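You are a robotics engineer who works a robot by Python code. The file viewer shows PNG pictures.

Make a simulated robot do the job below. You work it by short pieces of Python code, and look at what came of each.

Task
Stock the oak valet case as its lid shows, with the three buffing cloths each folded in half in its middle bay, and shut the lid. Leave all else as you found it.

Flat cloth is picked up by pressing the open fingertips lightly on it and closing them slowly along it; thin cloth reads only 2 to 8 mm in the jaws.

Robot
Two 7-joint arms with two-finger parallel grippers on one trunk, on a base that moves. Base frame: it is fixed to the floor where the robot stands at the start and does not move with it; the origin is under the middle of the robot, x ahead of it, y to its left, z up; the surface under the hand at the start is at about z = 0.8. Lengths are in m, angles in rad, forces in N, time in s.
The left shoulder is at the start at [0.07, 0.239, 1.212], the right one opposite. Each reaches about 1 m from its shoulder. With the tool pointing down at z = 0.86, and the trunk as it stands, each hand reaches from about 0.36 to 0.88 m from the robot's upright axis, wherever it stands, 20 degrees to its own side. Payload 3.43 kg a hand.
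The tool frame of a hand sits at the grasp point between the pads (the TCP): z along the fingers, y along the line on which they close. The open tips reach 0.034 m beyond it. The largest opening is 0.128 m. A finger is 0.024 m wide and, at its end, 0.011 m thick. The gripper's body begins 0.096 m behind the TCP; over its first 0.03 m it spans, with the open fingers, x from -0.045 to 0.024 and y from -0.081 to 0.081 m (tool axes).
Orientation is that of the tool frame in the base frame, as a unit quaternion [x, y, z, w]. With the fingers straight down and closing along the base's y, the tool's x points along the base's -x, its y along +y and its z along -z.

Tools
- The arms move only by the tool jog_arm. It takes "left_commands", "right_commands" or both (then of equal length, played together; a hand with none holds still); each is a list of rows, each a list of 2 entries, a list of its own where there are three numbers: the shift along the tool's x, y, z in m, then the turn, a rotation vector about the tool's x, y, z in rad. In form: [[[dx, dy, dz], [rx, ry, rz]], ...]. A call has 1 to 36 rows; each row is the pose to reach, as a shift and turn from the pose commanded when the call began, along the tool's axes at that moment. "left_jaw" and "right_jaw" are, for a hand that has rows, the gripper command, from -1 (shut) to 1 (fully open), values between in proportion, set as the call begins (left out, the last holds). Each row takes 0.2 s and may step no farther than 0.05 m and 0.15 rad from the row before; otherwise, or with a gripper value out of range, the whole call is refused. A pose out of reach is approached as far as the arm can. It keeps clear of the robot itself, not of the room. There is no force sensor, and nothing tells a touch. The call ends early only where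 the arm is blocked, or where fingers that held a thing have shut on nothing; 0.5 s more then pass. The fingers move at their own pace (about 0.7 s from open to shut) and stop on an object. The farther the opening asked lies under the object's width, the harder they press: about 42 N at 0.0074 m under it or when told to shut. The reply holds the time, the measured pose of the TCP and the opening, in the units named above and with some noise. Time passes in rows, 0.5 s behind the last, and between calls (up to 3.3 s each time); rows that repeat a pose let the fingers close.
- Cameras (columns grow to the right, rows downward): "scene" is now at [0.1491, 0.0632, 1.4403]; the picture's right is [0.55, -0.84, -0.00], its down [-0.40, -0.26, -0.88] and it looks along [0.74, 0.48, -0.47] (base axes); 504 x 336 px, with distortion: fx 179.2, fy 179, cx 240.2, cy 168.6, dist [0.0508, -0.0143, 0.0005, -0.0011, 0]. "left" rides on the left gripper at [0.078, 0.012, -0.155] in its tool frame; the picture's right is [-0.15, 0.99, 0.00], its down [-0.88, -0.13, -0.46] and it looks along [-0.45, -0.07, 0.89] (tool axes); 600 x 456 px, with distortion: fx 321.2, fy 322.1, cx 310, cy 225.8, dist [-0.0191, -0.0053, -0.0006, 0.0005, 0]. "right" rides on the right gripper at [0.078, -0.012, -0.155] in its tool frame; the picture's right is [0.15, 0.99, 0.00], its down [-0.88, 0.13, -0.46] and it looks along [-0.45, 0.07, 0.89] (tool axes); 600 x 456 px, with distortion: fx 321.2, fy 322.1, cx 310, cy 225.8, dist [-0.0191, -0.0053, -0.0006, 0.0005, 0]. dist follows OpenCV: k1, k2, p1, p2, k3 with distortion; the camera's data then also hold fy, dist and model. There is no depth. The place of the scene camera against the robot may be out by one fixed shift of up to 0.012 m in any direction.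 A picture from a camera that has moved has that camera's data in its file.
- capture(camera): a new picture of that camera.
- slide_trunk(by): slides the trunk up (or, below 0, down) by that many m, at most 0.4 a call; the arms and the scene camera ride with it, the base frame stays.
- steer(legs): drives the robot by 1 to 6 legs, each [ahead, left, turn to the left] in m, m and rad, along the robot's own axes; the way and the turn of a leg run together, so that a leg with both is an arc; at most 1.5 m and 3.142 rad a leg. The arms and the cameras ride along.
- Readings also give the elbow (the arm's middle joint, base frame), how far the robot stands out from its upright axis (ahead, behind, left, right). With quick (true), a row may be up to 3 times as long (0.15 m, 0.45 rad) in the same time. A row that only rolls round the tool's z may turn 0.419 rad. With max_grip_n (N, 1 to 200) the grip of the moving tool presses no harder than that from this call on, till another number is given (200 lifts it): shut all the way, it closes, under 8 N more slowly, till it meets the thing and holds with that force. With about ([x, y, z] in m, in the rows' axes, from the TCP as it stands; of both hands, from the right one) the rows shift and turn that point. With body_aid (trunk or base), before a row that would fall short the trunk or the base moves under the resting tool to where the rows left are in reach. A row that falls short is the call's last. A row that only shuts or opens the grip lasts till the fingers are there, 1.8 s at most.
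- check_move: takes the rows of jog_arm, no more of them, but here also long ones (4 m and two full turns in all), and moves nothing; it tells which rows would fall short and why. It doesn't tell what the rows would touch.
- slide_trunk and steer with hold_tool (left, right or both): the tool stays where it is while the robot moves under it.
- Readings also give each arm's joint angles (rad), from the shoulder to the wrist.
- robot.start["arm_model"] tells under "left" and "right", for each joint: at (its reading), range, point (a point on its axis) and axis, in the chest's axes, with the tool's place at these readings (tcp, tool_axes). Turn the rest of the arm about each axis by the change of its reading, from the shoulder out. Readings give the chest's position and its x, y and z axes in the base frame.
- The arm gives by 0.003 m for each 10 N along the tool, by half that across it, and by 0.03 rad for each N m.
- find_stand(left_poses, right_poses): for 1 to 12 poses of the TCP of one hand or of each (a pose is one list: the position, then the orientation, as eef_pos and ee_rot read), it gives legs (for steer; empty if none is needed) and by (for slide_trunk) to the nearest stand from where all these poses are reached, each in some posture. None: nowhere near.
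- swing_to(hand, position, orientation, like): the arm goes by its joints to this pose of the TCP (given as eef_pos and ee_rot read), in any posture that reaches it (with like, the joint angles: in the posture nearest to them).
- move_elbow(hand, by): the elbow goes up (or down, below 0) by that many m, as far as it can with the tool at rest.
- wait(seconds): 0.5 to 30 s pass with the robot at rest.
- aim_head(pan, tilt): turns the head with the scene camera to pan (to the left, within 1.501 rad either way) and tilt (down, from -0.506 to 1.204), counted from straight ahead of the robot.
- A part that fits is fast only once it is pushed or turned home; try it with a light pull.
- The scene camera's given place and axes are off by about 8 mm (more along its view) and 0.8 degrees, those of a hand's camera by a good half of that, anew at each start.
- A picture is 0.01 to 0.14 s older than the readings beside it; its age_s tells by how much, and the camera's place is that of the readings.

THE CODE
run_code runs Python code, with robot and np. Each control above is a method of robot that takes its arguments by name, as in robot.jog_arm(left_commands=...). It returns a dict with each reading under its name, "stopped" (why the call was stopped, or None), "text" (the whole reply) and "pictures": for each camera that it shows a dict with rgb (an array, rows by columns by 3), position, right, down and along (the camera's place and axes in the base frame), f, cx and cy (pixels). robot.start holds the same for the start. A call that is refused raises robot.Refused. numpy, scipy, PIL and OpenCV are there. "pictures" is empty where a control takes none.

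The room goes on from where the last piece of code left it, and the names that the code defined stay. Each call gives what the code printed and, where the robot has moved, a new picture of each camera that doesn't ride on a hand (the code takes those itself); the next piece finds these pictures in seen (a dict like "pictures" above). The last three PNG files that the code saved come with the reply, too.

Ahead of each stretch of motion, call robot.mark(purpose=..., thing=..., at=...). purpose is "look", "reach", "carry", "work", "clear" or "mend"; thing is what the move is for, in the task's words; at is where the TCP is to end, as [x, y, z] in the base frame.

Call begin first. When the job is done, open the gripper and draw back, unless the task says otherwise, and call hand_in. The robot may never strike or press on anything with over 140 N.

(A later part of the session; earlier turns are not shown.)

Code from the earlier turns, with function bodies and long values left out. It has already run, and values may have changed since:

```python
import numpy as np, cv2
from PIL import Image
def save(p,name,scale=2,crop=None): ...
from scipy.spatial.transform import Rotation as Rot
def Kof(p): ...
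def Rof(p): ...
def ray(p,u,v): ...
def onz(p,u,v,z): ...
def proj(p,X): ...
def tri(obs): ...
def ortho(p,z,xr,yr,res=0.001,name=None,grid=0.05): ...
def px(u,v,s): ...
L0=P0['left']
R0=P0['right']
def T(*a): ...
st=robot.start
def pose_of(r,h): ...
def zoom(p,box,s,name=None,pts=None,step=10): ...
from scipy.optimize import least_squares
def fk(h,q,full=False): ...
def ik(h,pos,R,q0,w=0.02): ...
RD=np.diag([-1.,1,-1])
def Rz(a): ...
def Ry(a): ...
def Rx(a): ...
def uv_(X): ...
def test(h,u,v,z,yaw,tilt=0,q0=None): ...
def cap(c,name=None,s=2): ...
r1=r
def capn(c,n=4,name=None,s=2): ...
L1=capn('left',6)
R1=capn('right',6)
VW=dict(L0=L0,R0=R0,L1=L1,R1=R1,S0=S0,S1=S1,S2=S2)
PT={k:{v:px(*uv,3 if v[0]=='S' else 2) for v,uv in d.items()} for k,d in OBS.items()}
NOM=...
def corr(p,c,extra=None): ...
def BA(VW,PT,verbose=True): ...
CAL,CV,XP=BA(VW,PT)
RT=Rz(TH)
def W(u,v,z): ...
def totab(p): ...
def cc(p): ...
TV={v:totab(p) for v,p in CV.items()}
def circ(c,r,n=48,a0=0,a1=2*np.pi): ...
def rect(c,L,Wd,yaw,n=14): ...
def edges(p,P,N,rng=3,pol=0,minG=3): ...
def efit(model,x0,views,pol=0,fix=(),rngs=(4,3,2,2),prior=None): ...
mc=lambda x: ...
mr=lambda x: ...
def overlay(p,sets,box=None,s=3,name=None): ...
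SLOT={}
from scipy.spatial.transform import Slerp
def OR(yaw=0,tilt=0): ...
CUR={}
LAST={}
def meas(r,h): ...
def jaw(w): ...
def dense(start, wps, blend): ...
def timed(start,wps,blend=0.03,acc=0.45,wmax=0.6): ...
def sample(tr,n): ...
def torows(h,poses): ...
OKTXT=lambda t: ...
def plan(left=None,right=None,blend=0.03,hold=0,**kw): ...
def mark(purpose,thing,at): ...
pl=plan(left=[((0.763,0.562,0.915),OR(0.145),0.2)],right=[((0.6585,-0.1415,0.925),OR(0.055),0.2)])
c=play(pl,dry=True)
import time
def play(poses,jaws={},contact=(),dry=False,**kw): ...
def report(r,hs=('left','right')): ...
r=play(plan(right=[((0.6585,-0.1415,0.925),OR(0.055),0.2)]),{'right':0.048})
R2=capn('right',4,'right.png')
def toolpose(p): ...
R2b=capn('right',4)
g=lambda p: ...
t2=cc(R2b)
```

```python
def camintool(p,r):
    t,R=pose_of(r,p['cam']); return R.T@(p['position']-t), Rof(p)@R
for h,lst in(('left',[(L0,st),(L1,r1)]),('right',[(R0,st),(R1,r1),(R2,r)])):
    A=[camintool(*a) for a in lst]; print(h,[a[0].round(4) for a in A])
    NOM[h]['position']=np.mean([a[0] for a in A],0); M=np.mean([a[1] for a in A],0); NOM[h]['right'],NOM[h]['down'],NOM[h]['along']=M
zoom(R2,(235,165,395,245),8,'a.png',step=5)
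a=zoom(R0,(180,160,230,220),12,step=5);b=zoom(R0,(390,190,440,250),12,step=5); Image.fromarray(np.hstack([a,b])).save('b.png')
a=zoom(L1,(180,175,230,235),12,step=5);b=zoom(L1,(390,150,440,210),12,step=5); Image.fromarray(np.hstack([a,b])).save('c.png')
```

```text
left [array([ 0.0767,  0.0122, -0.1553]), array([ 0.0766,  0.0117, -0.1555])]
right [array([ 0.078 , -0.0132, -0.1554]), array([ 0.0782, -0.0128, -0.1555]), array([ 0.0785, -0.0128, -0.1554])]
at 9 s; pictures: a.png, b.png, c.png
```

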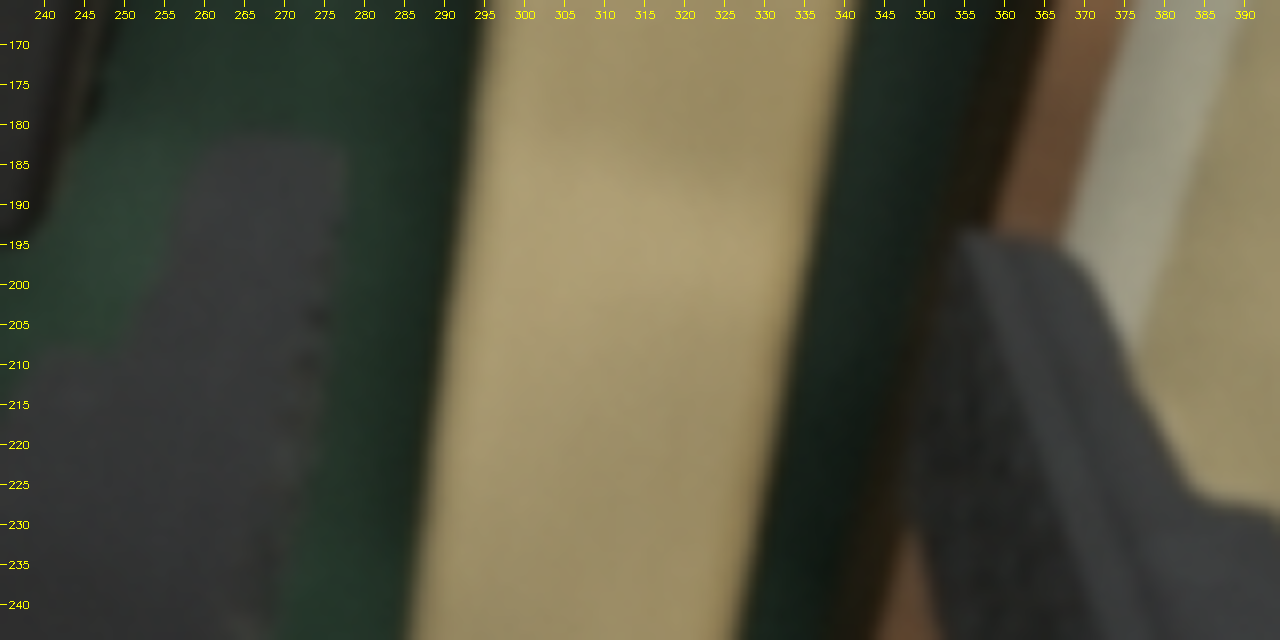

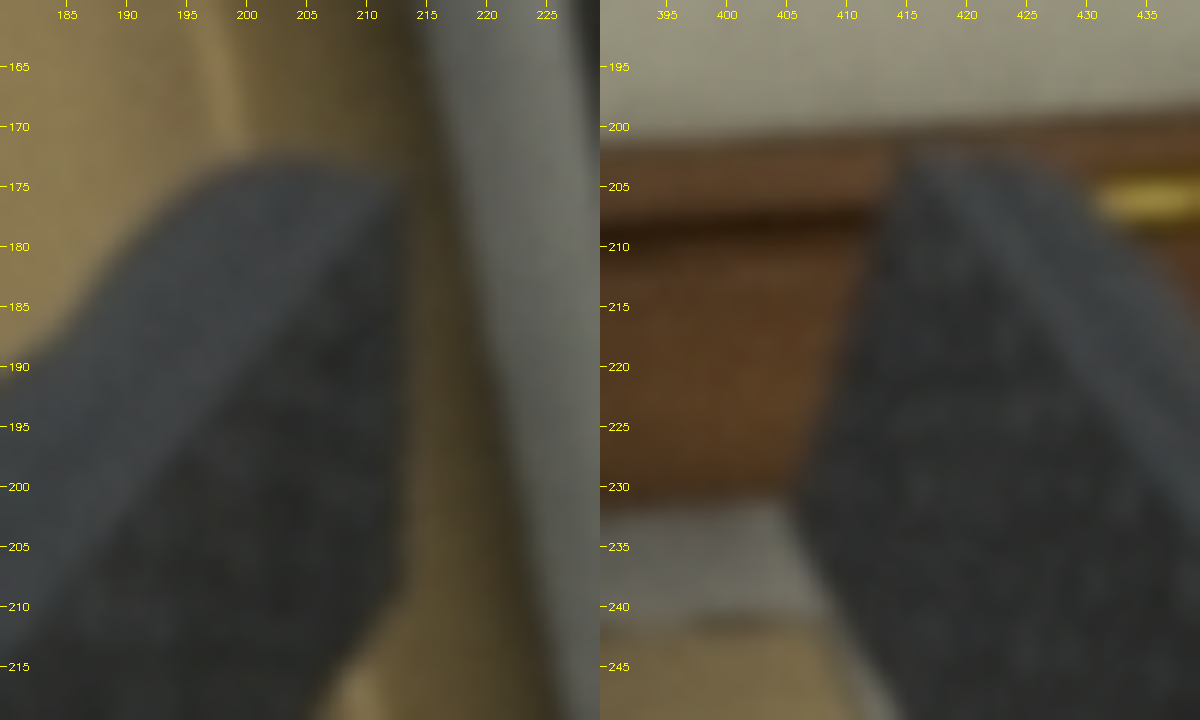

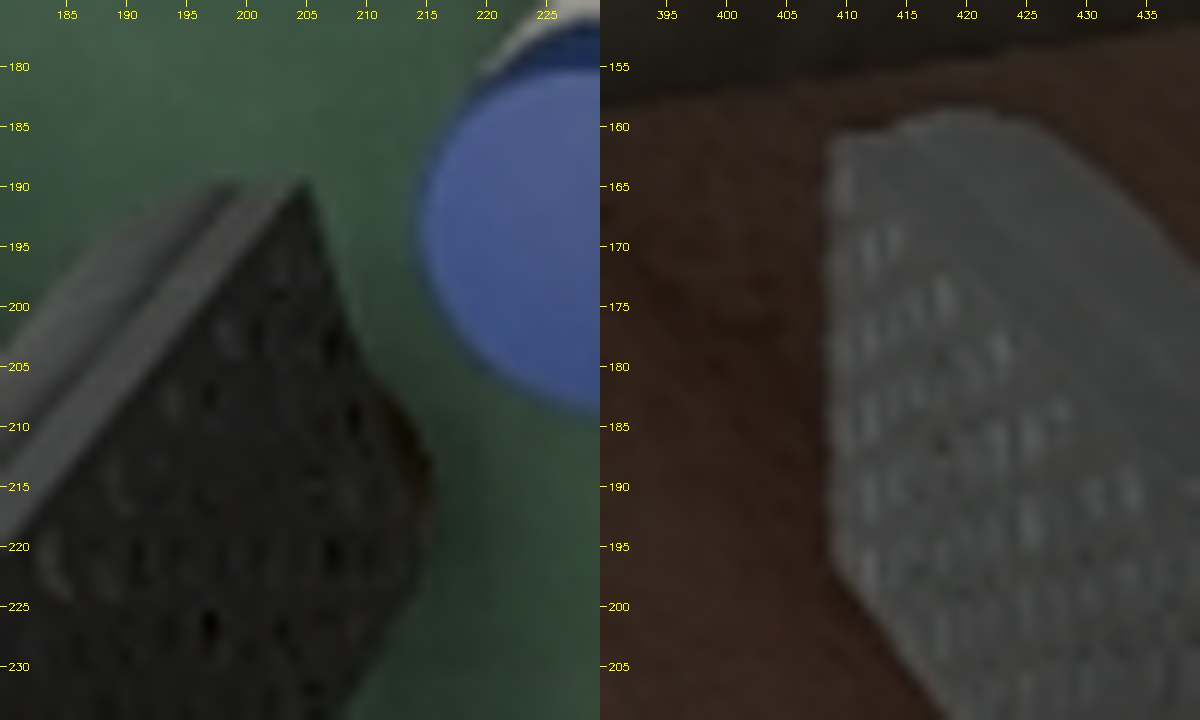

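```python
FT={'left':[((1,-0.064),(205,189.3)),((-1,-0.064),(214.6,221.8)),((1,0.064),(408.7,160.6)),((-1,0.064),(408.8,196.8))],
    'right':[((1,-0.064),(213.5,174.5)),((-1,-0.064),(213.2,208.8)),((1,0.064),(414.8,201.5)),((-1,0.064),(405.2,231.8)),((1,-0.024),(278.2,182.5)),((1,0.024),(353.5,192.7)),((-1,0.024),(347.5,224.5))]}
VW['R2']=R2b; WID=dict(L0=.128,L1=.128,R0=.128,R1=.128,R2=.048)
for k,uv in dict(pk_fl=(1071,63),cFR=(787,131),ri_fl=(912,611)).items(): PT[k]['R2']=px(*uv,2)
for k in list(PT):
    if k[:3] in('ys_','bs_','ts_') or k in('blue','brown','red','black','cFL') or k[:2]=='y_':
        PT.pop(k)
def fmask(cam,w):
    p=corr(NOM[cam],CAL[cam]); m=np.zeros((456,600),np.uint8)
    for s in(-1,1):
        pts=[[x,s*(w/2+y),z] for x in(-.0135,.0135) for y,z in((-.001,.035),(.012,.035),(-.001,-.09),(.02,0.0),(.022,-.09))]
        cv2.fillConvexPoly(m,cv2.convexHull(proj(p,pts).astype(np.int32)),1)
    m[(295+np.arange(456)*0).max():]=1
    if cam=='left': cv2.fillConvexPoly(m,np.array([[0,325],[600,258],[600,456],[0,456]]),1)
    return cv2.dilate(m,np.ones((5,5),np.uint8))
# case model: x=[u,v,yaw,z, well u0,u1,v0,v1,r, ys u,v,L,W, bs u, v_b, v_t, L, W]
def casefeat(x):
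    R=Rz(x[2]); o=np.array([0.67,0.175,x[3]]); F={}
    g=lambda u,v:o+R@np.array([u-0.67,v-0.175,0])
    for n,(i,j) in dict(black=(4,7),brown=(4,6),red=(5,7),blue=(5,6)).items(): F['w_'+n]=np.r_[g(x[i],x[j]),x[8]]
    F['s_yellow']=np.r_[g(x[9],x[10]),x[11],x[12],x[2]]
    F['s_black']=np.r_[g(x[13],x[14]),x[16],x[17],x[2]]; F['s_tan']=np.r_[g(x[13],x[15]),x[16],x[17],x[2]]
    return F
CX=np.array([0,0,0.002,0.822,0.6065,0.6685,0.3548,0.416,0.0237,0.734,0.3856,0.0326,0.0726,0.6718,-0.003,-0.064,0.152,0.038])
shape=lambda x:mc(x) if len(x)==4 else mr(x)
def BA2(VW,PT,CX,CAL,EV,rngs=(3,2),E0=None):
    names=list(PT); vn=list(VW); ci={'left':0,'right':1,'scene':2}; TB={v:totab(VW[v]) for v in vn}
    X0=np.array([tri([(cc(VW[v]),*uv) for v,uv in PT[k].items()])[0] for k in names]); nv=len(vn)
    x=np.r_[CAL['left'],CAL['right'],CAL['scene'],np.zeros(6*nv),np.zeros(3),0.011,CX[2:],X0.ravel()]
    def unpack(x):
        i=18+6*nv; return x[:18].reshape(3,6),x[18:i].reshape(-1,6),x[i:i+3],x[i+3],np.r_[0,0,x[i+4:i+20]],x[i+20:].reshape(-1,3)
    def cams(C,E,B):
        out={}
        for j,v in enumerate(vn):
            p=corr(TB[v],C[ci[VW[v]['cam']]],E[j])
            if v in('L0','R0','S0','S1'):
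                Rb=Rz(B[2]); p['position']=Rb@p['position']+[B[0],B[1],0]
                for k in('right','down','along'): p[k]=Rb@p[k]
            out[v]=p
        return out
    MK={v:fmask(VW[v]['cam'],WID[v]) for v in EV}
    for rg in rngs:
        C,E,B,fw,cx,X=unpack(x); cs=cams(C,E,B); F=casefeat(cx); ED={}
        for v in EV:
            keys=[k for k in F if EV[v]=='all' or k in EV[v]]
            P=np.concatenate([shape(F[k])[0] for k in keys]); N=np.concatenate([shape(F[k])[1] for k in keys])
            e,n,ok=edges(cs[v],P,N,rg,1,minG=6)
            ok&=MK[v][np.clip(e[:,1],0,455).astype(int),np.clip(e[:,0],0,599).astype(int)]==0
            ED[v]=(keys,e,n,ok)
        def f(x):
            C,E,B,fw,cx,X=unpack(x); cs=cams(C,E,B); F=casefeat(cx); SP={k:shape(F[k])[0] for k in F}; res=[]
            for v in vn:
                idx=[i for i,k in enumerate(names) if v in PT[k]]
                if idx: res.append(((proj(cs[v],X[idx])-np.array([PT[names[i]][v] for i in idx]))/0.6).ravel())
                if v in ED:
                    keys,e,n,ok=ED[v]; res.append(np.sum((proj(cs[v],np.concatenate([SP[k] for k in keys]))-e)*n,1)[ok]/0.8)
            for h in('left','right'):
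                p=corr(NOM[h],C[ci[h]]); res.append(((proj(p,[(a[0]*fw,a[1],0.034) for a,b in FT[h]])-np.array([b for a,b in FT[h]]))/0.8).ravel())
            res.append((C/np.array([[.003]*3+[.005]*3]*2+[[.007]*3+[.009]*3])).ravel())
            res.append((E/np.array([.0005]*3+[.0012]*3)).ravel()); res.append(B/[.002,.002,.003])
            return np.concatenate(res)
        s=least_squares(f,x,loss='soft_l1',x_scale=0.003,max_nfev=15); x=s.x
    C,E,B,fw,cx,X=unpack(x)
    print(C.round(4)); print({v:(E[j]*1000).round(1).tolist() for j,v in enumerate(vn)}); print('stand',B.round(4),'fw',round(fw,4),'rms',np.sqrt(np.mean(s.fun**2)).round(2))
    for k,v in casefeat(cx).items(): print(k,v.round(4))
    print({k:X[i].round(4).tolist() for i,k in enumerate(names)})
    return dict(zip(ci,C)),cams(C,E,B),cx
EV=dict(L0=['w_black','w_brown','w_red','w_blue','s_yellow'],L1=['w_black','w_brown','w_blue'],R0=['s_black','s_tan'],R1='all',R2=['s_black','s_tan'])
t0=time.time(); CAL,TV,CX=BA2(VW,PT,CX,CAL,EV); print(time.time()-t0)
x,e,k=efit(mr,[0.6585,-0.1415,0.834,0.148,0.034,0.055],[TV['R2'],TV['R0']],pol=-1); TB_=x; print('tan',x.round(4),e,k)
overlay(TV['R2'],[mr(TB_)[0]]+[mr(casefeat(CX)[n])[0] for n in('s_black','s_tan')],(180,0,600,320),3,'a.png')
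```

```text
[[ 0.0018  0.0036 -0.0001  0.0008  0.0024  0.0048]
 [-0.0014 -0.0015 -0.0021 -0.0023 -0.0009 -0.0062]
 [-0.006   0.0007 -0.013   0.0012  0.0017 -0.0101]]
{'L0': [0.0, 0.1, -0.0, 0.0, -0.0, 0.3], 'R0': [-0.0, 0.1, 0.0, 0.2, 0.1, 0.0], 'L1': [-0.0, -0.1, 0.0, -0.3, 0.1, -0.2], 'R1': [0.1, 0.0, 0.3, 0.3, -0.1, -0.5], 'S0': [-0.1, -0.1, -0.2, -0.3, 1.5, -0.3], 'S1': [0.2, -0.1, 0.1, -0.1, -0.8, -0.4], 'S2': [0.0, 0.1, 0.0, 0.4, -0.3, 0.6], 'R2': [-0.1, -0.1, -0.2, -0.4, 0.1, 0.6]}
stand [0.0001 0.0003 0.0001] fw 0.0115 rms 0.33
w_black [0.6048 0.4157 0.823  0.0233]
w_brown [0.6051 0.355  0.823  0.0233]
w_red [0.6665 0.4159 0.823  0.0233]
w_blue [0.6667 0.3552 0.823  0.0233]
s_yellow [0.7323 0.3862 0.823  0.0326 0.0725 0.0037]
s_black [ 0.671  -0.0009  0.823   0.1518  0.0381  0.0037]
s_tan [ 0.6712 -0.0619  0.823   0.1518  0.0381  0.0037]
{'li_fr': [0.7656, 0.3223, 0.8243], 'li_fl': [0.7637, 0.4486, 0.828], 'ri_fl': [0.7689, 0.034, 0.8205], 'cFR': [0.5672, -0.1025, 0.8275], 'cr_fl': [0.5235, 0.2978, 0.8039], 'cr_fr': [0.5155, 0.0495, 0.8039], 'or_fr': [0.5211, 0.3546, 0.8052], 'or_fl': [0.5151, 0.6027, 0.8045], 'pk_fl': [0.5205, 0.0023, 0.8027], 'pk_fr': [0.5222, -0.2475, 0.8041], 'cr_nl': [0.273, 0.3102, 0.7952], 'cr_nr': [0.2641, 0.0583, 0.7994], 'pk_nl': [0.268, 0.003, 0.7983], 'pk_nr': [0.2686, -0.2441, 0.8068], 'lidTL': [0.8093, 0.4568, 1.0355], 'lidTR': [0.8126, -0.0985, 1.0366]}
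2.769665002822876
tan [ 0.6575 -0.1399  0.8349  0.149   0.0355  0.0574] 0.06 112
at 9 s; pictures: a.png
```

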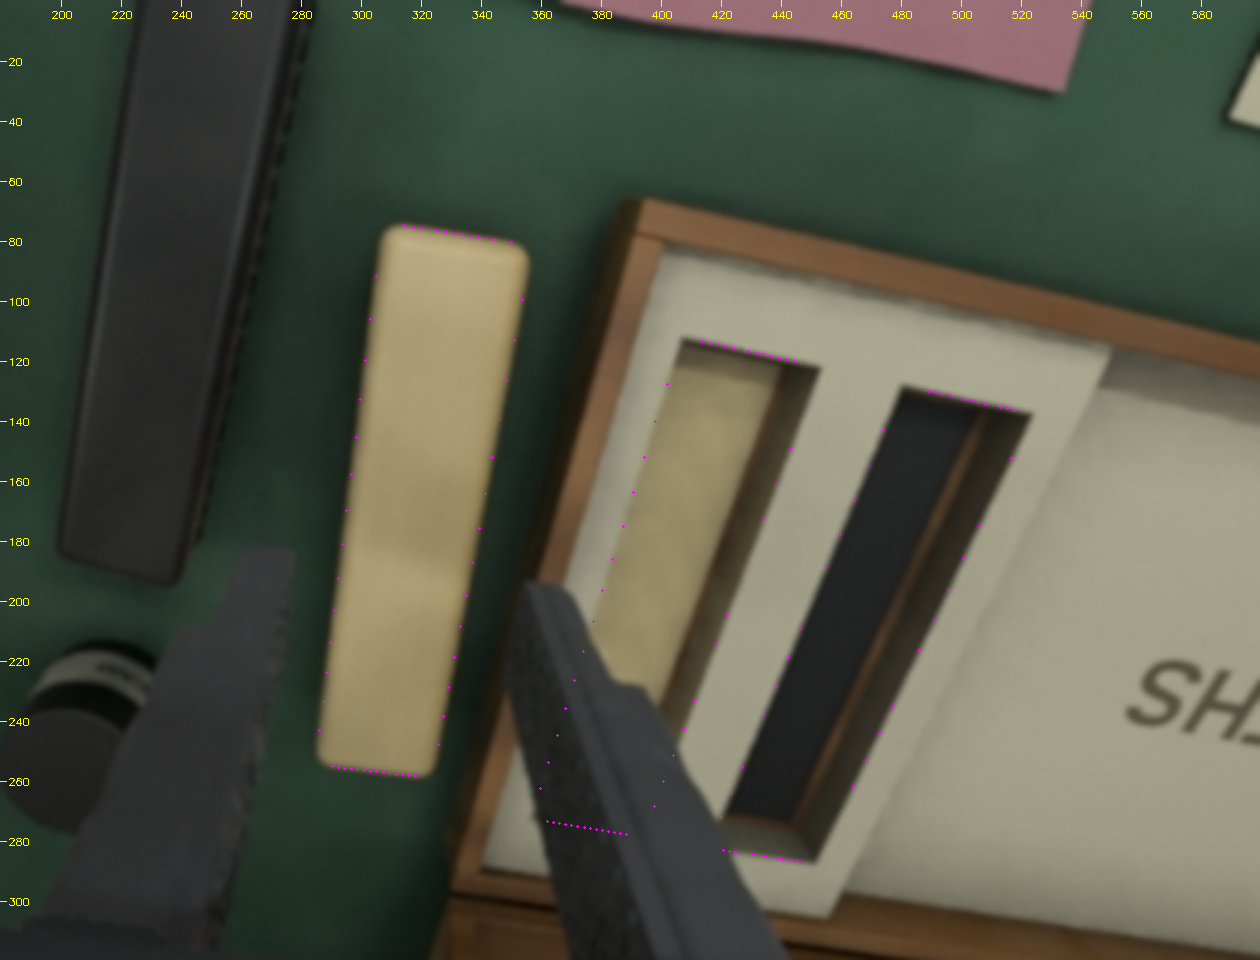

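```python
F=casefeat(CX)
# slot floor height from the far-left floor corner of the black slot
s=F['s_black']; cor=s[:3]+Rz(s[5])@np.array([s[3]/2,s[4]/2,0]); o,d=ray(TV['R2'],443.5,273.3); t=np.dot(cor[:2]-o[:2],d[:2])/np.dot(d[:2],d[:2]); print('floor',o+t*d,cor)
def grip(h,w,force=None,n=1,contact=True):
    hs=[h] if isinstance(h,str) else h
    kw={} if force is None else dict(max_grip_n=force)
    r=robot.jog_arm(**{k+'_commands':[[[0.,0,0],[0.,0,0]]]*n for k in hs},**{k+'_jaw':(-1.0 if w is None else jaw(w)) for k in hs},**kw); LAST['r']=r
    report(r,hs); return r
mark('reach','pale brush',(0.6575,-0.1405,0.8575))
r=play(plan(right=[((0.6575,-0.1405,0.8575),OR(0.057),0.08)]))
rg=grip('right',None,20)
R3=capn('right',3,'right.png')
```

```text
floor [0.74595097 0.01926675 0.79884377] [0.74680343 0.01847939 0.82300382]
right err mm [0.2 0.2 0.1] rad [-0.    -0.004 -0.002]
   right [ 0.6577 -0.1403  0.8576] yaw,tilt,roll [ 0.055  0.004 -0.   ] w 0.048 q [1.316, 0.794, -1.461, 1.424, -1.74, 1.468, -2.566]
   t 10.6 stopped None chest z 1.2121
   right [ 0.6578 -0.1403  0.8578] yaw,tilt,roll [ 0.055  0.002 -0.   ] w 0.0354 q [1.316, 0.792, -1.461, 1.422, -1.74, 1.47, -2.566]
   t 11.7 stopped None chest z 1.2121
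at 12 s; pictures: scene, right.png
```

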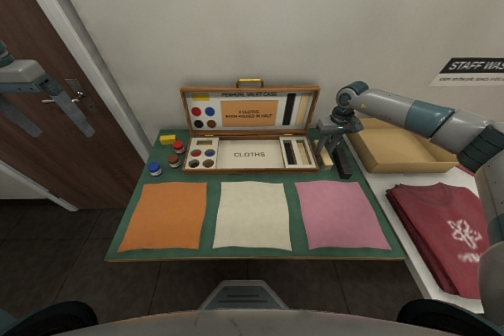

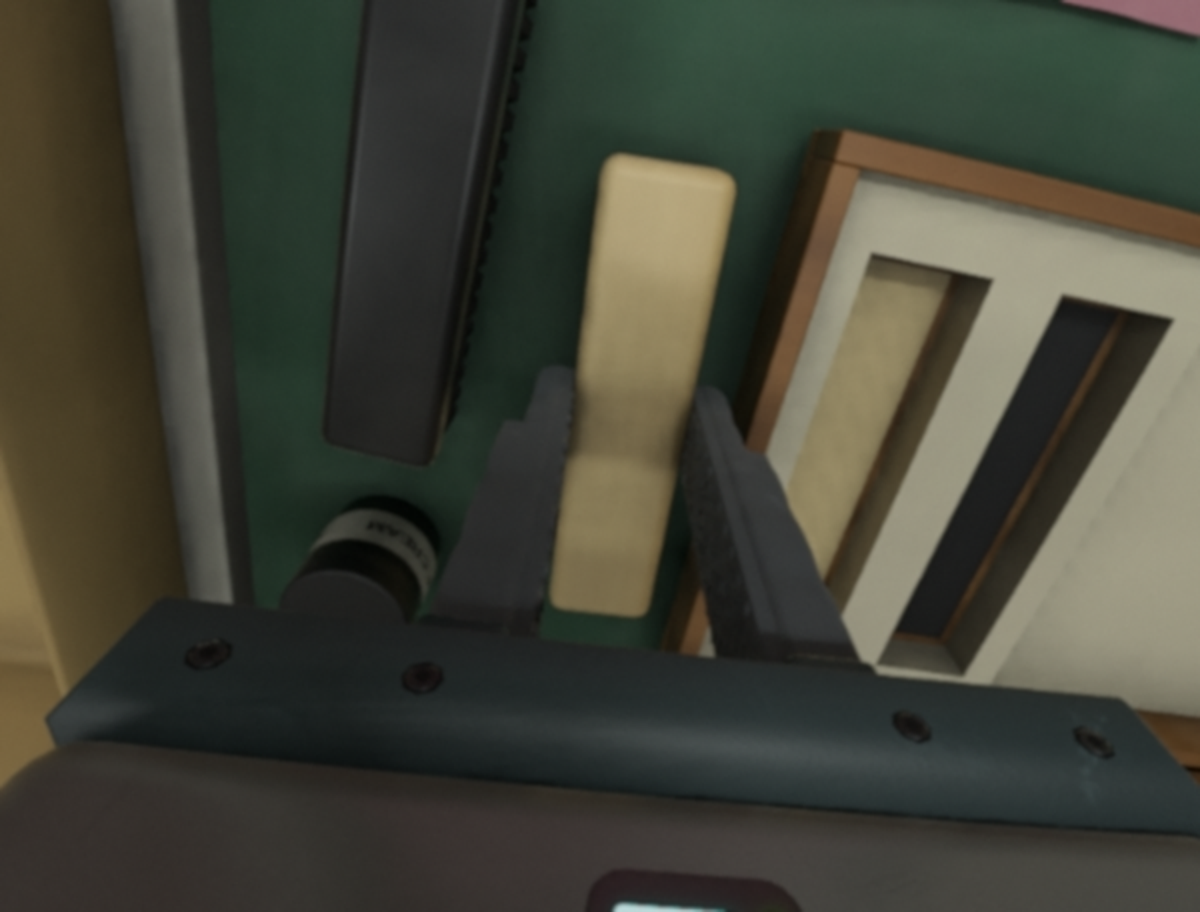

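```python
t3=cc(R3)
print('floor',tri([(t3,*px(943,641,2)),(TV['R2'],443.5,273.3)]),'rim',tri([(t3,*px(962,675,2)),(TV['R2'],452,287)]))
print('floor2',tri([(t3,*px(943,641,2)),(TV['R1'],*px(363,339,2)),(TV['R0'],*px(893,360,2))]))
for n in('s_black','s_tan'): print(n,efit(mr,F[n],[t3],pol=1,fix=(2,3,4))[0].round(4),F[n].round(4))
x,e,k=efit(mr,TB_,[t3],pol=-1,fix=(2,)); print('brush',x.round(4),e,k)
x2,e,k=efit(mr,TB_,[t3,TV['R2'],TV['R0']],pol=-1); print('brush3',x2.round(4),e,k)
tp,tR=toolpose(R3); print(tp)
overlay(t3,[mr(x)[0]]+[mr(F[n])[0] for n in('s_black','s_tan')],(240,50,600,350),3,'a.png')
```

```text
floor (array([0.73444927, 0.00645872, 0.81856743]), [0.0002, 0.0002]) rim (array([0.74500324, 0.0170507 , 0.82476265]), [0.0006, 0.0006])
floor2 (array([0.74272657, 0.01468668, 0.8113666 ]), [0.0022, 0.0016, 0.0034])
s_black [ 6.715e-01 -4.000e-04  8.230e-01  1.518e-01  3.810e-02  1.600e-03] [ 0.671  -0.0009  0.823   0.1518  0.0381  0.0037]
s_tan [ 0.6717 -0.0614  0.823   0.1518  0.0381  0.0039] [ 0.6712 -0.0619  0.823   0.1518  0.0381  0.0037]
brush [ 0.658  -0.1403  0.8349  0.1493  0.0353  0.0537] 0.09 53
brush3 [ 0.6572 -0.1401  0.8364  0.1481  0.0352  0.0574] 0.18 164
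[ 0.65759442 -0.14030879  0.85783937]
at 12 s; pictures: a.png
```

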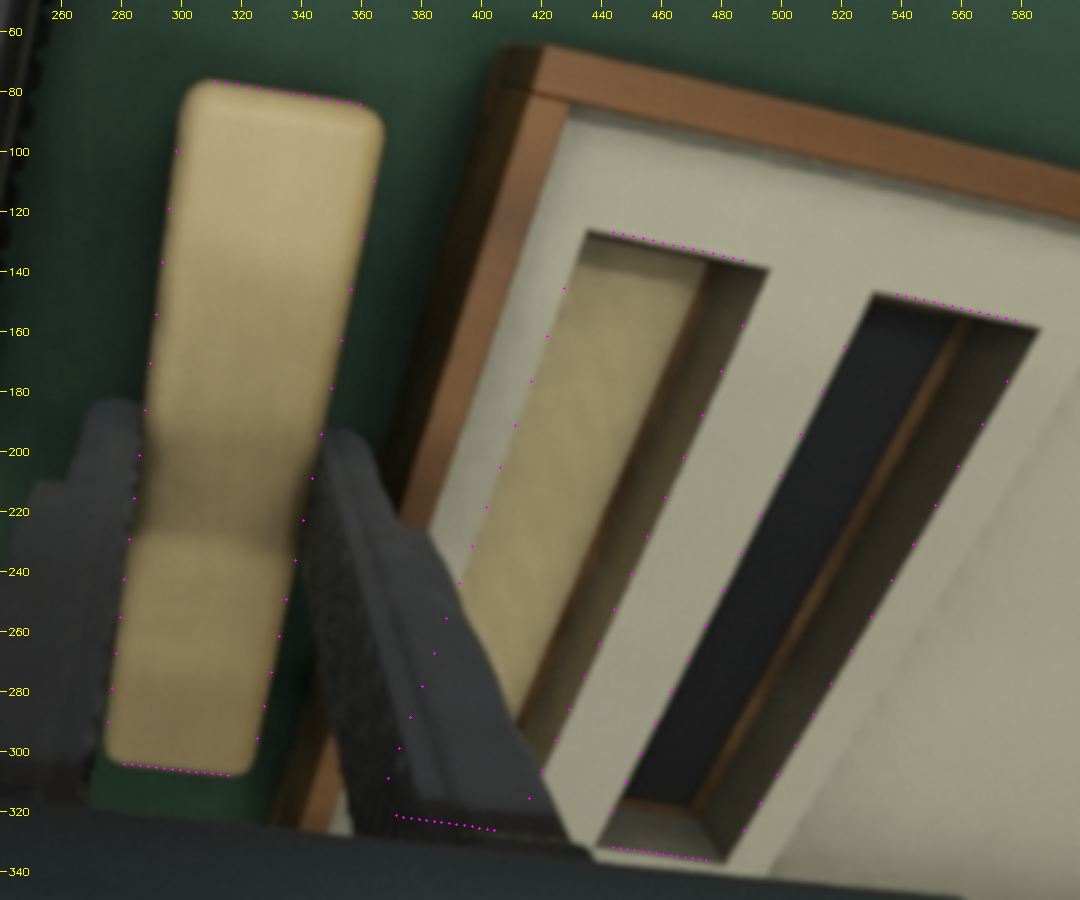

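```python
o,d=ray(t3,475.5,146); vw=F['s_tan'][1]+0.019+0.0005; print('floor z',o+d*(vw-o[1])/d[1])
o,d=ray(t3,471.5,320.5); vw=F['s_black'][1]+0.019+0.0008; print('floor z',o+d*(vw-o[1])/d[1])
mark('carry','pale brush',(0.6714,-0.0616,0.864))
p0=CUR['right'][0]
r=play(plan(right=[((p0[0],p0[1],0.905),OR(0.055),0.12),((0.6714,-0.0616,0.905),OR(0.004),0.15),((0.6714,-0.0616,0.888),OR(0.004),0.08)],blend=0.015))
R4=capn('right',3,'right.png'); t4=cc(R4); tp4,tR4=toolpose(R4)
print('slot',efit(mr,F['s_black'],[t4],pol=1,fix=(2,3,4))[0].round(4))
def moved(x,a,b):
    (pa,Ra),(pb,Rb)=a,b; y=np.array(x); D=Rb@Ra.T; y[:3]=pb+D@(x[:3]-pa)
    if len(x)==6: y[5]+=np.arctan2(D[1,0],D[0,0])
    return y
xb=moved(x,(tp,tR),(tp4,tR4)); print('pred',xb.round(4),'seen',efit(mr,xb,[t4],fix=(2,3,4),rngs=(2,1.5))[0].round(4))
overlay(t4,[mr(xb)[0]]+[mr(F[n])[0] for n in('s_black','s_tan')],(240,50,500,330),3,'a.png')
```

```text
floor z [ 0.60435941 -0.042365    0.80396111]
floor z [0.7464805  0.01892782 0.80401403]
right err mm [ 0.5 -0.1  0.3] rad [0.004 0.002 0.   ]
   right [ 0.6719 -0.0617  0.8883] yaw,tilt,roll [ 0.004 -0.002  0.004] w 0.0353 q [1.361, 0.667, -1.447, 1.421, -1.73, 1.536, -2.396]
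   t 13.6 stopped None chest z 1.2121
slot [ 6.713e-01 -8.000e-04  8.230e-01  1.518e-01  3.810e-02  3.900e-03]
pred [ 0.6721 -0.0618  0.8655  0.1493  0.0353  0.002 ] seen [ 6.720e-01 -6.180e-02  8.655e-01  1.493e-01  3.530e-02 -2.000e-04]
at 14 s; pictures: scene, right.png, a.png
```

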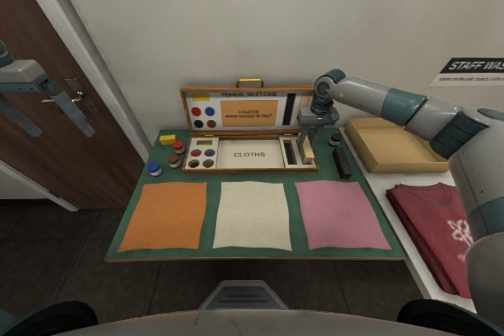

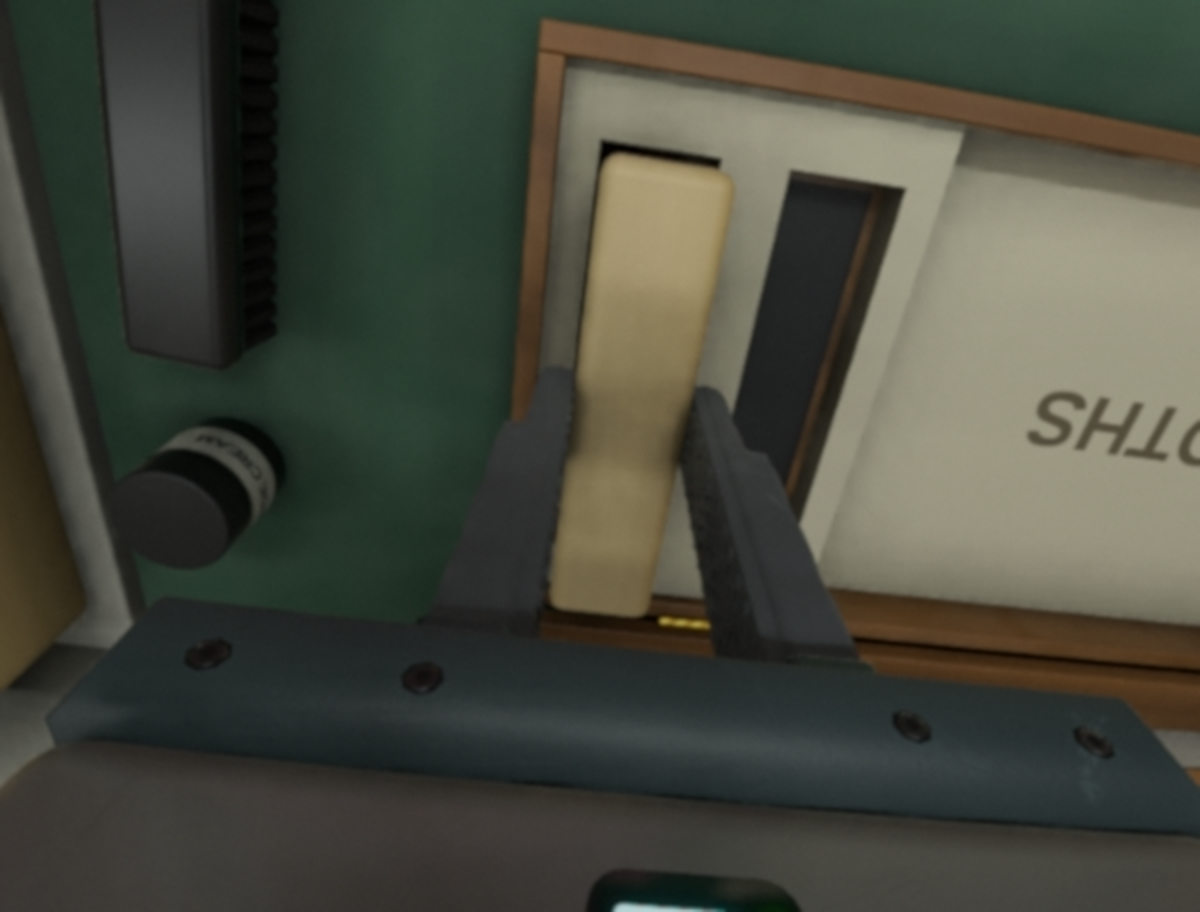

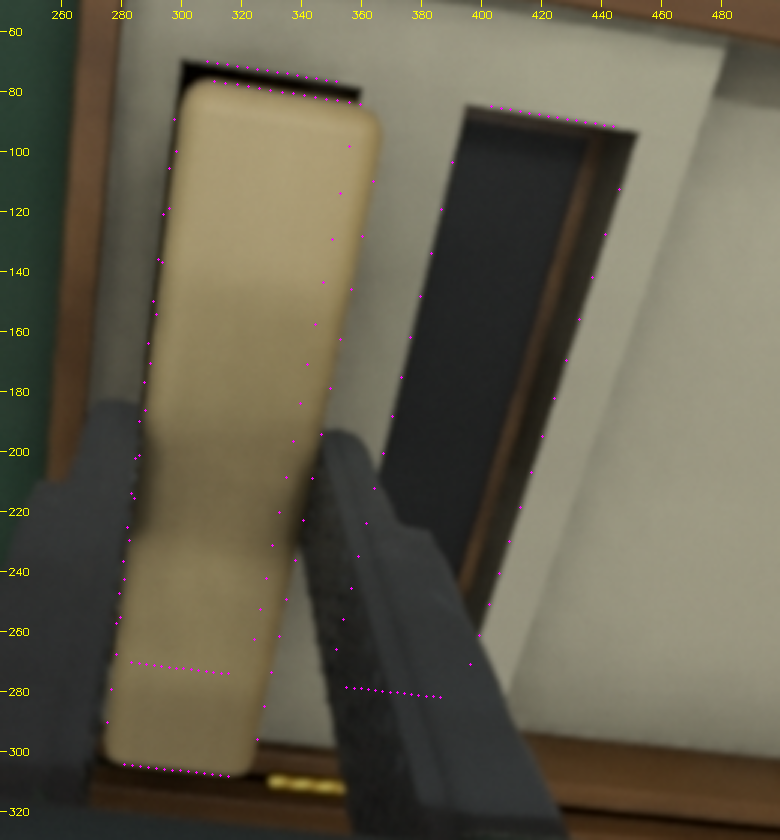

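```python
r=play(plan(right=[((0.6712,-0.0617,0.8628),OR(0.005),0.04)]),contact=('right',))
R5=capn('right',3,'right.png'); t5=cc(R5); tp5,tR5=toolpose(R5)
xb=moved(x,(tp,tR),(tp5,tR5)); print('pred',xb.round(4),'seen',efit(mr,xb,[t5],fix=(2,3,4),rngs=(2,1.5))[0].round(4))
print('slot',efit(mr,F['s_black'],[t5],pol=1,fix=(2,3,4))[0].round(4))
c=[onz(TV['R0'],*px(u,v,2),0.834) for u,v in((512,30),(574,29),(523,302),(576,301))]; print(np.round(c,4),np.mean(c,0))
c=np.array(c); d=(c[2]+c[3]-c[0]-c[1]); yaw=np.arctan2(d[1],d[0])
BB,e,k=efit(mr,[*c.mean(0),0.149,0.0353,yaw],[TV['R0'],TV['R2']],fix=(2,3,4),rngs=(2,1.5,1.5)); print(BB.round(4),e,k)
a=overlay(TV['R0'],[mr(BB)[0]],(230,0,330,230),4);b=overlay(TV['R2'],[mr(BB)[0]],(180,0,300,230),4); Image.fromarray(np.hstack([a,b])).save('a.png')
```

```text
right err mm [-0.3  0.5  2.9] rad [-0.003 -0.006 -0.001]
   right [ 0.6709 -0.0612  0.8657] yaw,tilt,roll [ 0.004  0.006 -0.003] w 0.0353 q [1.332, 0.66, -1.459, 1.412, -1.758, 1.501, -2.396]
   t 14.7 stopped None chest z 1.2123
pred [ 0.6713 -0.0612  0.8429  0.1493  0.0353  0.002 ] seen [ 6.712e-01 -6.130e-02  8.429e-01  1.493e-01  3.530e-02  8.000e-04]
slot [ 6.715e-01 -5.000e-04  8.230e-01  1.518e-01  3.810e-02  3.900e-03]
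[[ 0.5361 -0.2199  0.834 ]
 [ 0.5379 -0.1865  0.834 ]
 [ 0.6826 -0.2332  0.834 ]
 [ 0.6842 -0.1994  0.834 ]] [ 0.61021221 -0.20974374  0.834     ]
[ 0.6099 -0.2102  0.834   0.149   0.0353 -0.0885] 0.18 67
at 15 s; pictures: scene, right.png, a.png
```

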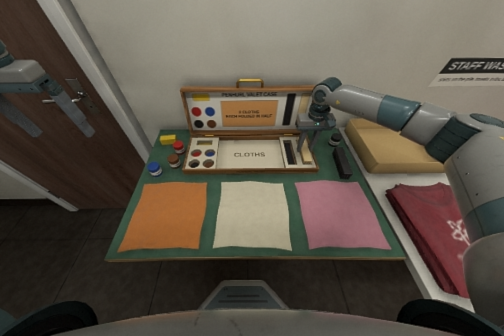

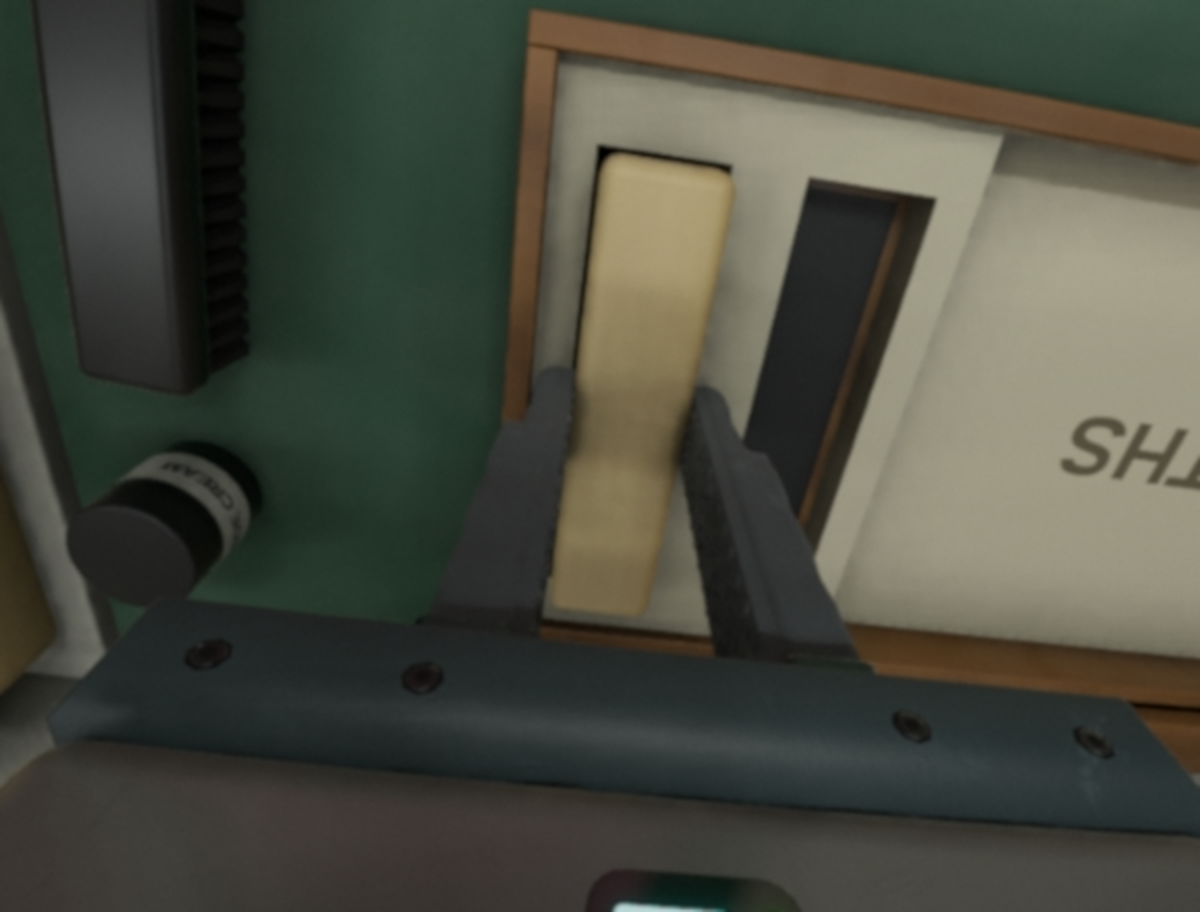

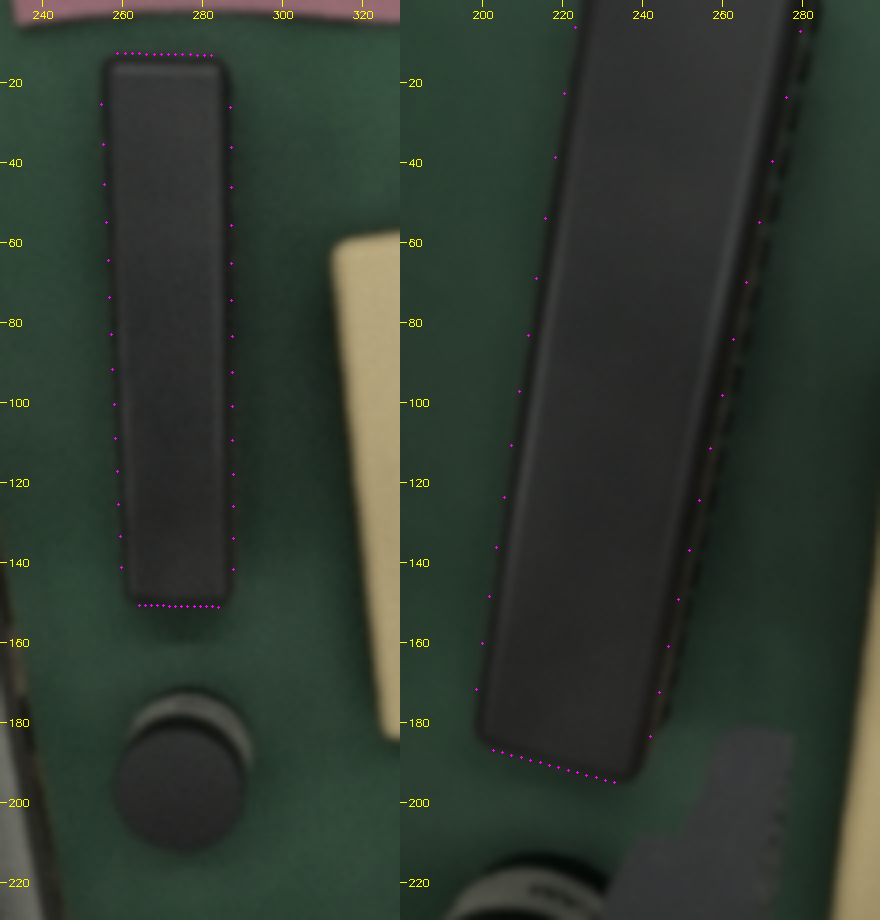

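```python
mark('clear','pale brush',(0.6712,-0.0617,0.90))
r=grip('right',0.047)
mark('reach','black brush',(0.6101,-0.2101,0.8575))
p0=CUR['right'][0]
r=play(plan(right=[((p0[0],p0[1],0.912),OR(0.005),0.12),((0.6101,-0.2101,0.912),OR(-0.089),0.2),((0.6101,-0.2101,0.880),OR(-0.089),0.1)],blend=0.02))
R6=capn('right',3,'right.png'); t6=cc(R6)
B2,e,k=efit(mr,BB,[t6],fix=(2,3,4),rngs=(3,2,1.5)); print(B2.round(4),e,k)
overlay(t6,[mr(B2)[0]],(240,40,420,330),3,'a.png')
```

```text
right [ 0.6712 -0.0607  0.8656] yaw,tilt,roll [ 0.004  0.003 -0.006] w 0.0473 q [1.333, 0.658, -1.459, 1.41, -1.759, 1.504, -2.395]
   t 15.3 stopped None chest z 1.2122
right err mm [-0.7  0.   0.2] rad [-0.005 -0.003  0.001]
   right [ 0.6094 -0.2101  0.8802] yaw,tilt,roll [-0.088  0.003 -0.005] w 0.0473 q [1.326, 0.981, -1.452, 1.569, -1.712, 1.48, -2.466]
   t 17.6 stopped None chest z 1.2123
[ 0.6108 -0.2107  0.834   0.149   0.0353 -0.0938] 0.43 54
at 18 s; pictures: scene, right.png, a.png
```

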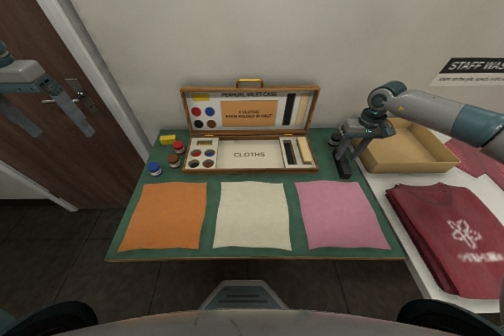

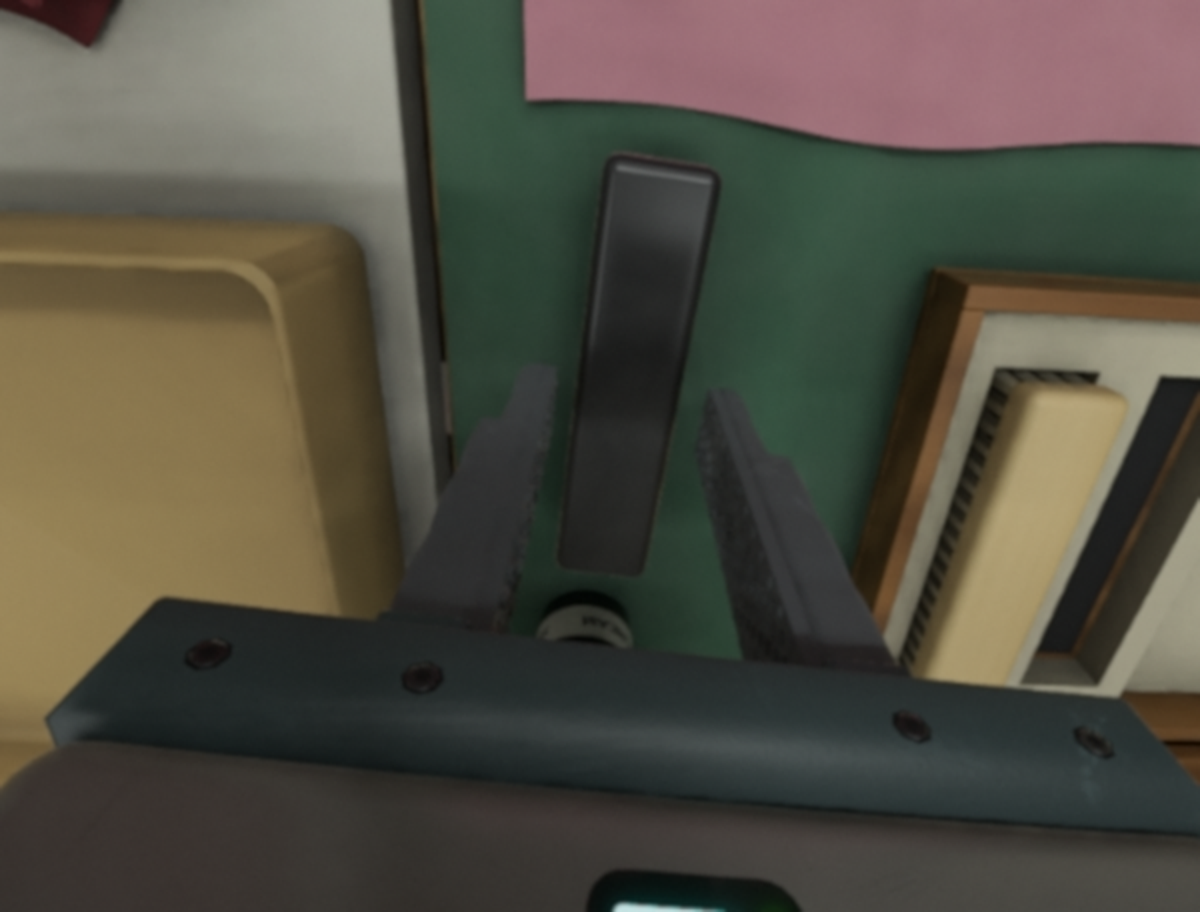

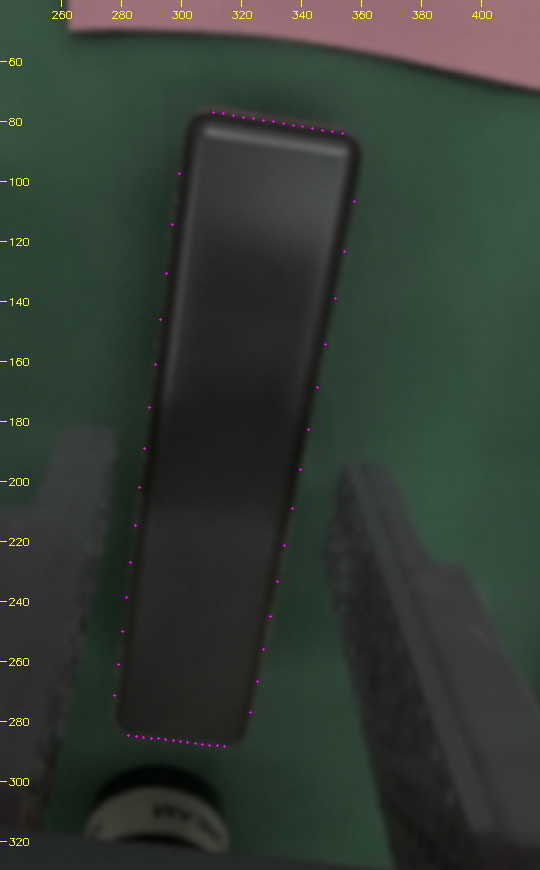

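```python
S3=capn('scene',3)
for z in(0.839,0.843):
    xx=np.array([0.6712,-0.0615,z,0.149,0.0353,0.002]); 
    overlay(t6,[mr(xx)[0]],(430,150,600,350),4,'a%d.png'%(z*1000))
Image.fromarray(np.hstack([np.array(Image.open('a839.png')),np.array(Image.open('a843.png'))])).save('a.png')
# rim corner (outer top) and foot of the case
print('rim',tri([(t6,*px(969,281,2)),(t5,*px(533,9,2)),(t4,*px(541,17,2)),(t3,*px(843,128,2)),(TV['R1'],*px(133,16,2))]))
o,d=ray(t6,*px(934,267,2)); print('foot',o+d*(-0.1025-o[1])/d[1])
print('pink fr',tri([(t6,*px(526,101,2)),(TV['R0'],*px(469,13,2))]))
```

```text
rim (array([ 0.56716359, -0.10186219,  0.82801762]), [0.0008, 0.0007, 0.0003, 0.0002, 0.0011])
foot [ 0.56697609 -0.1025      0.80289525]
pink fr (array([ 0.52266975, -0.24709106,  0.80620324]), [0.0002, 0.0002])
at 18 s; pictures: a839.png, a843.png, a.png
```

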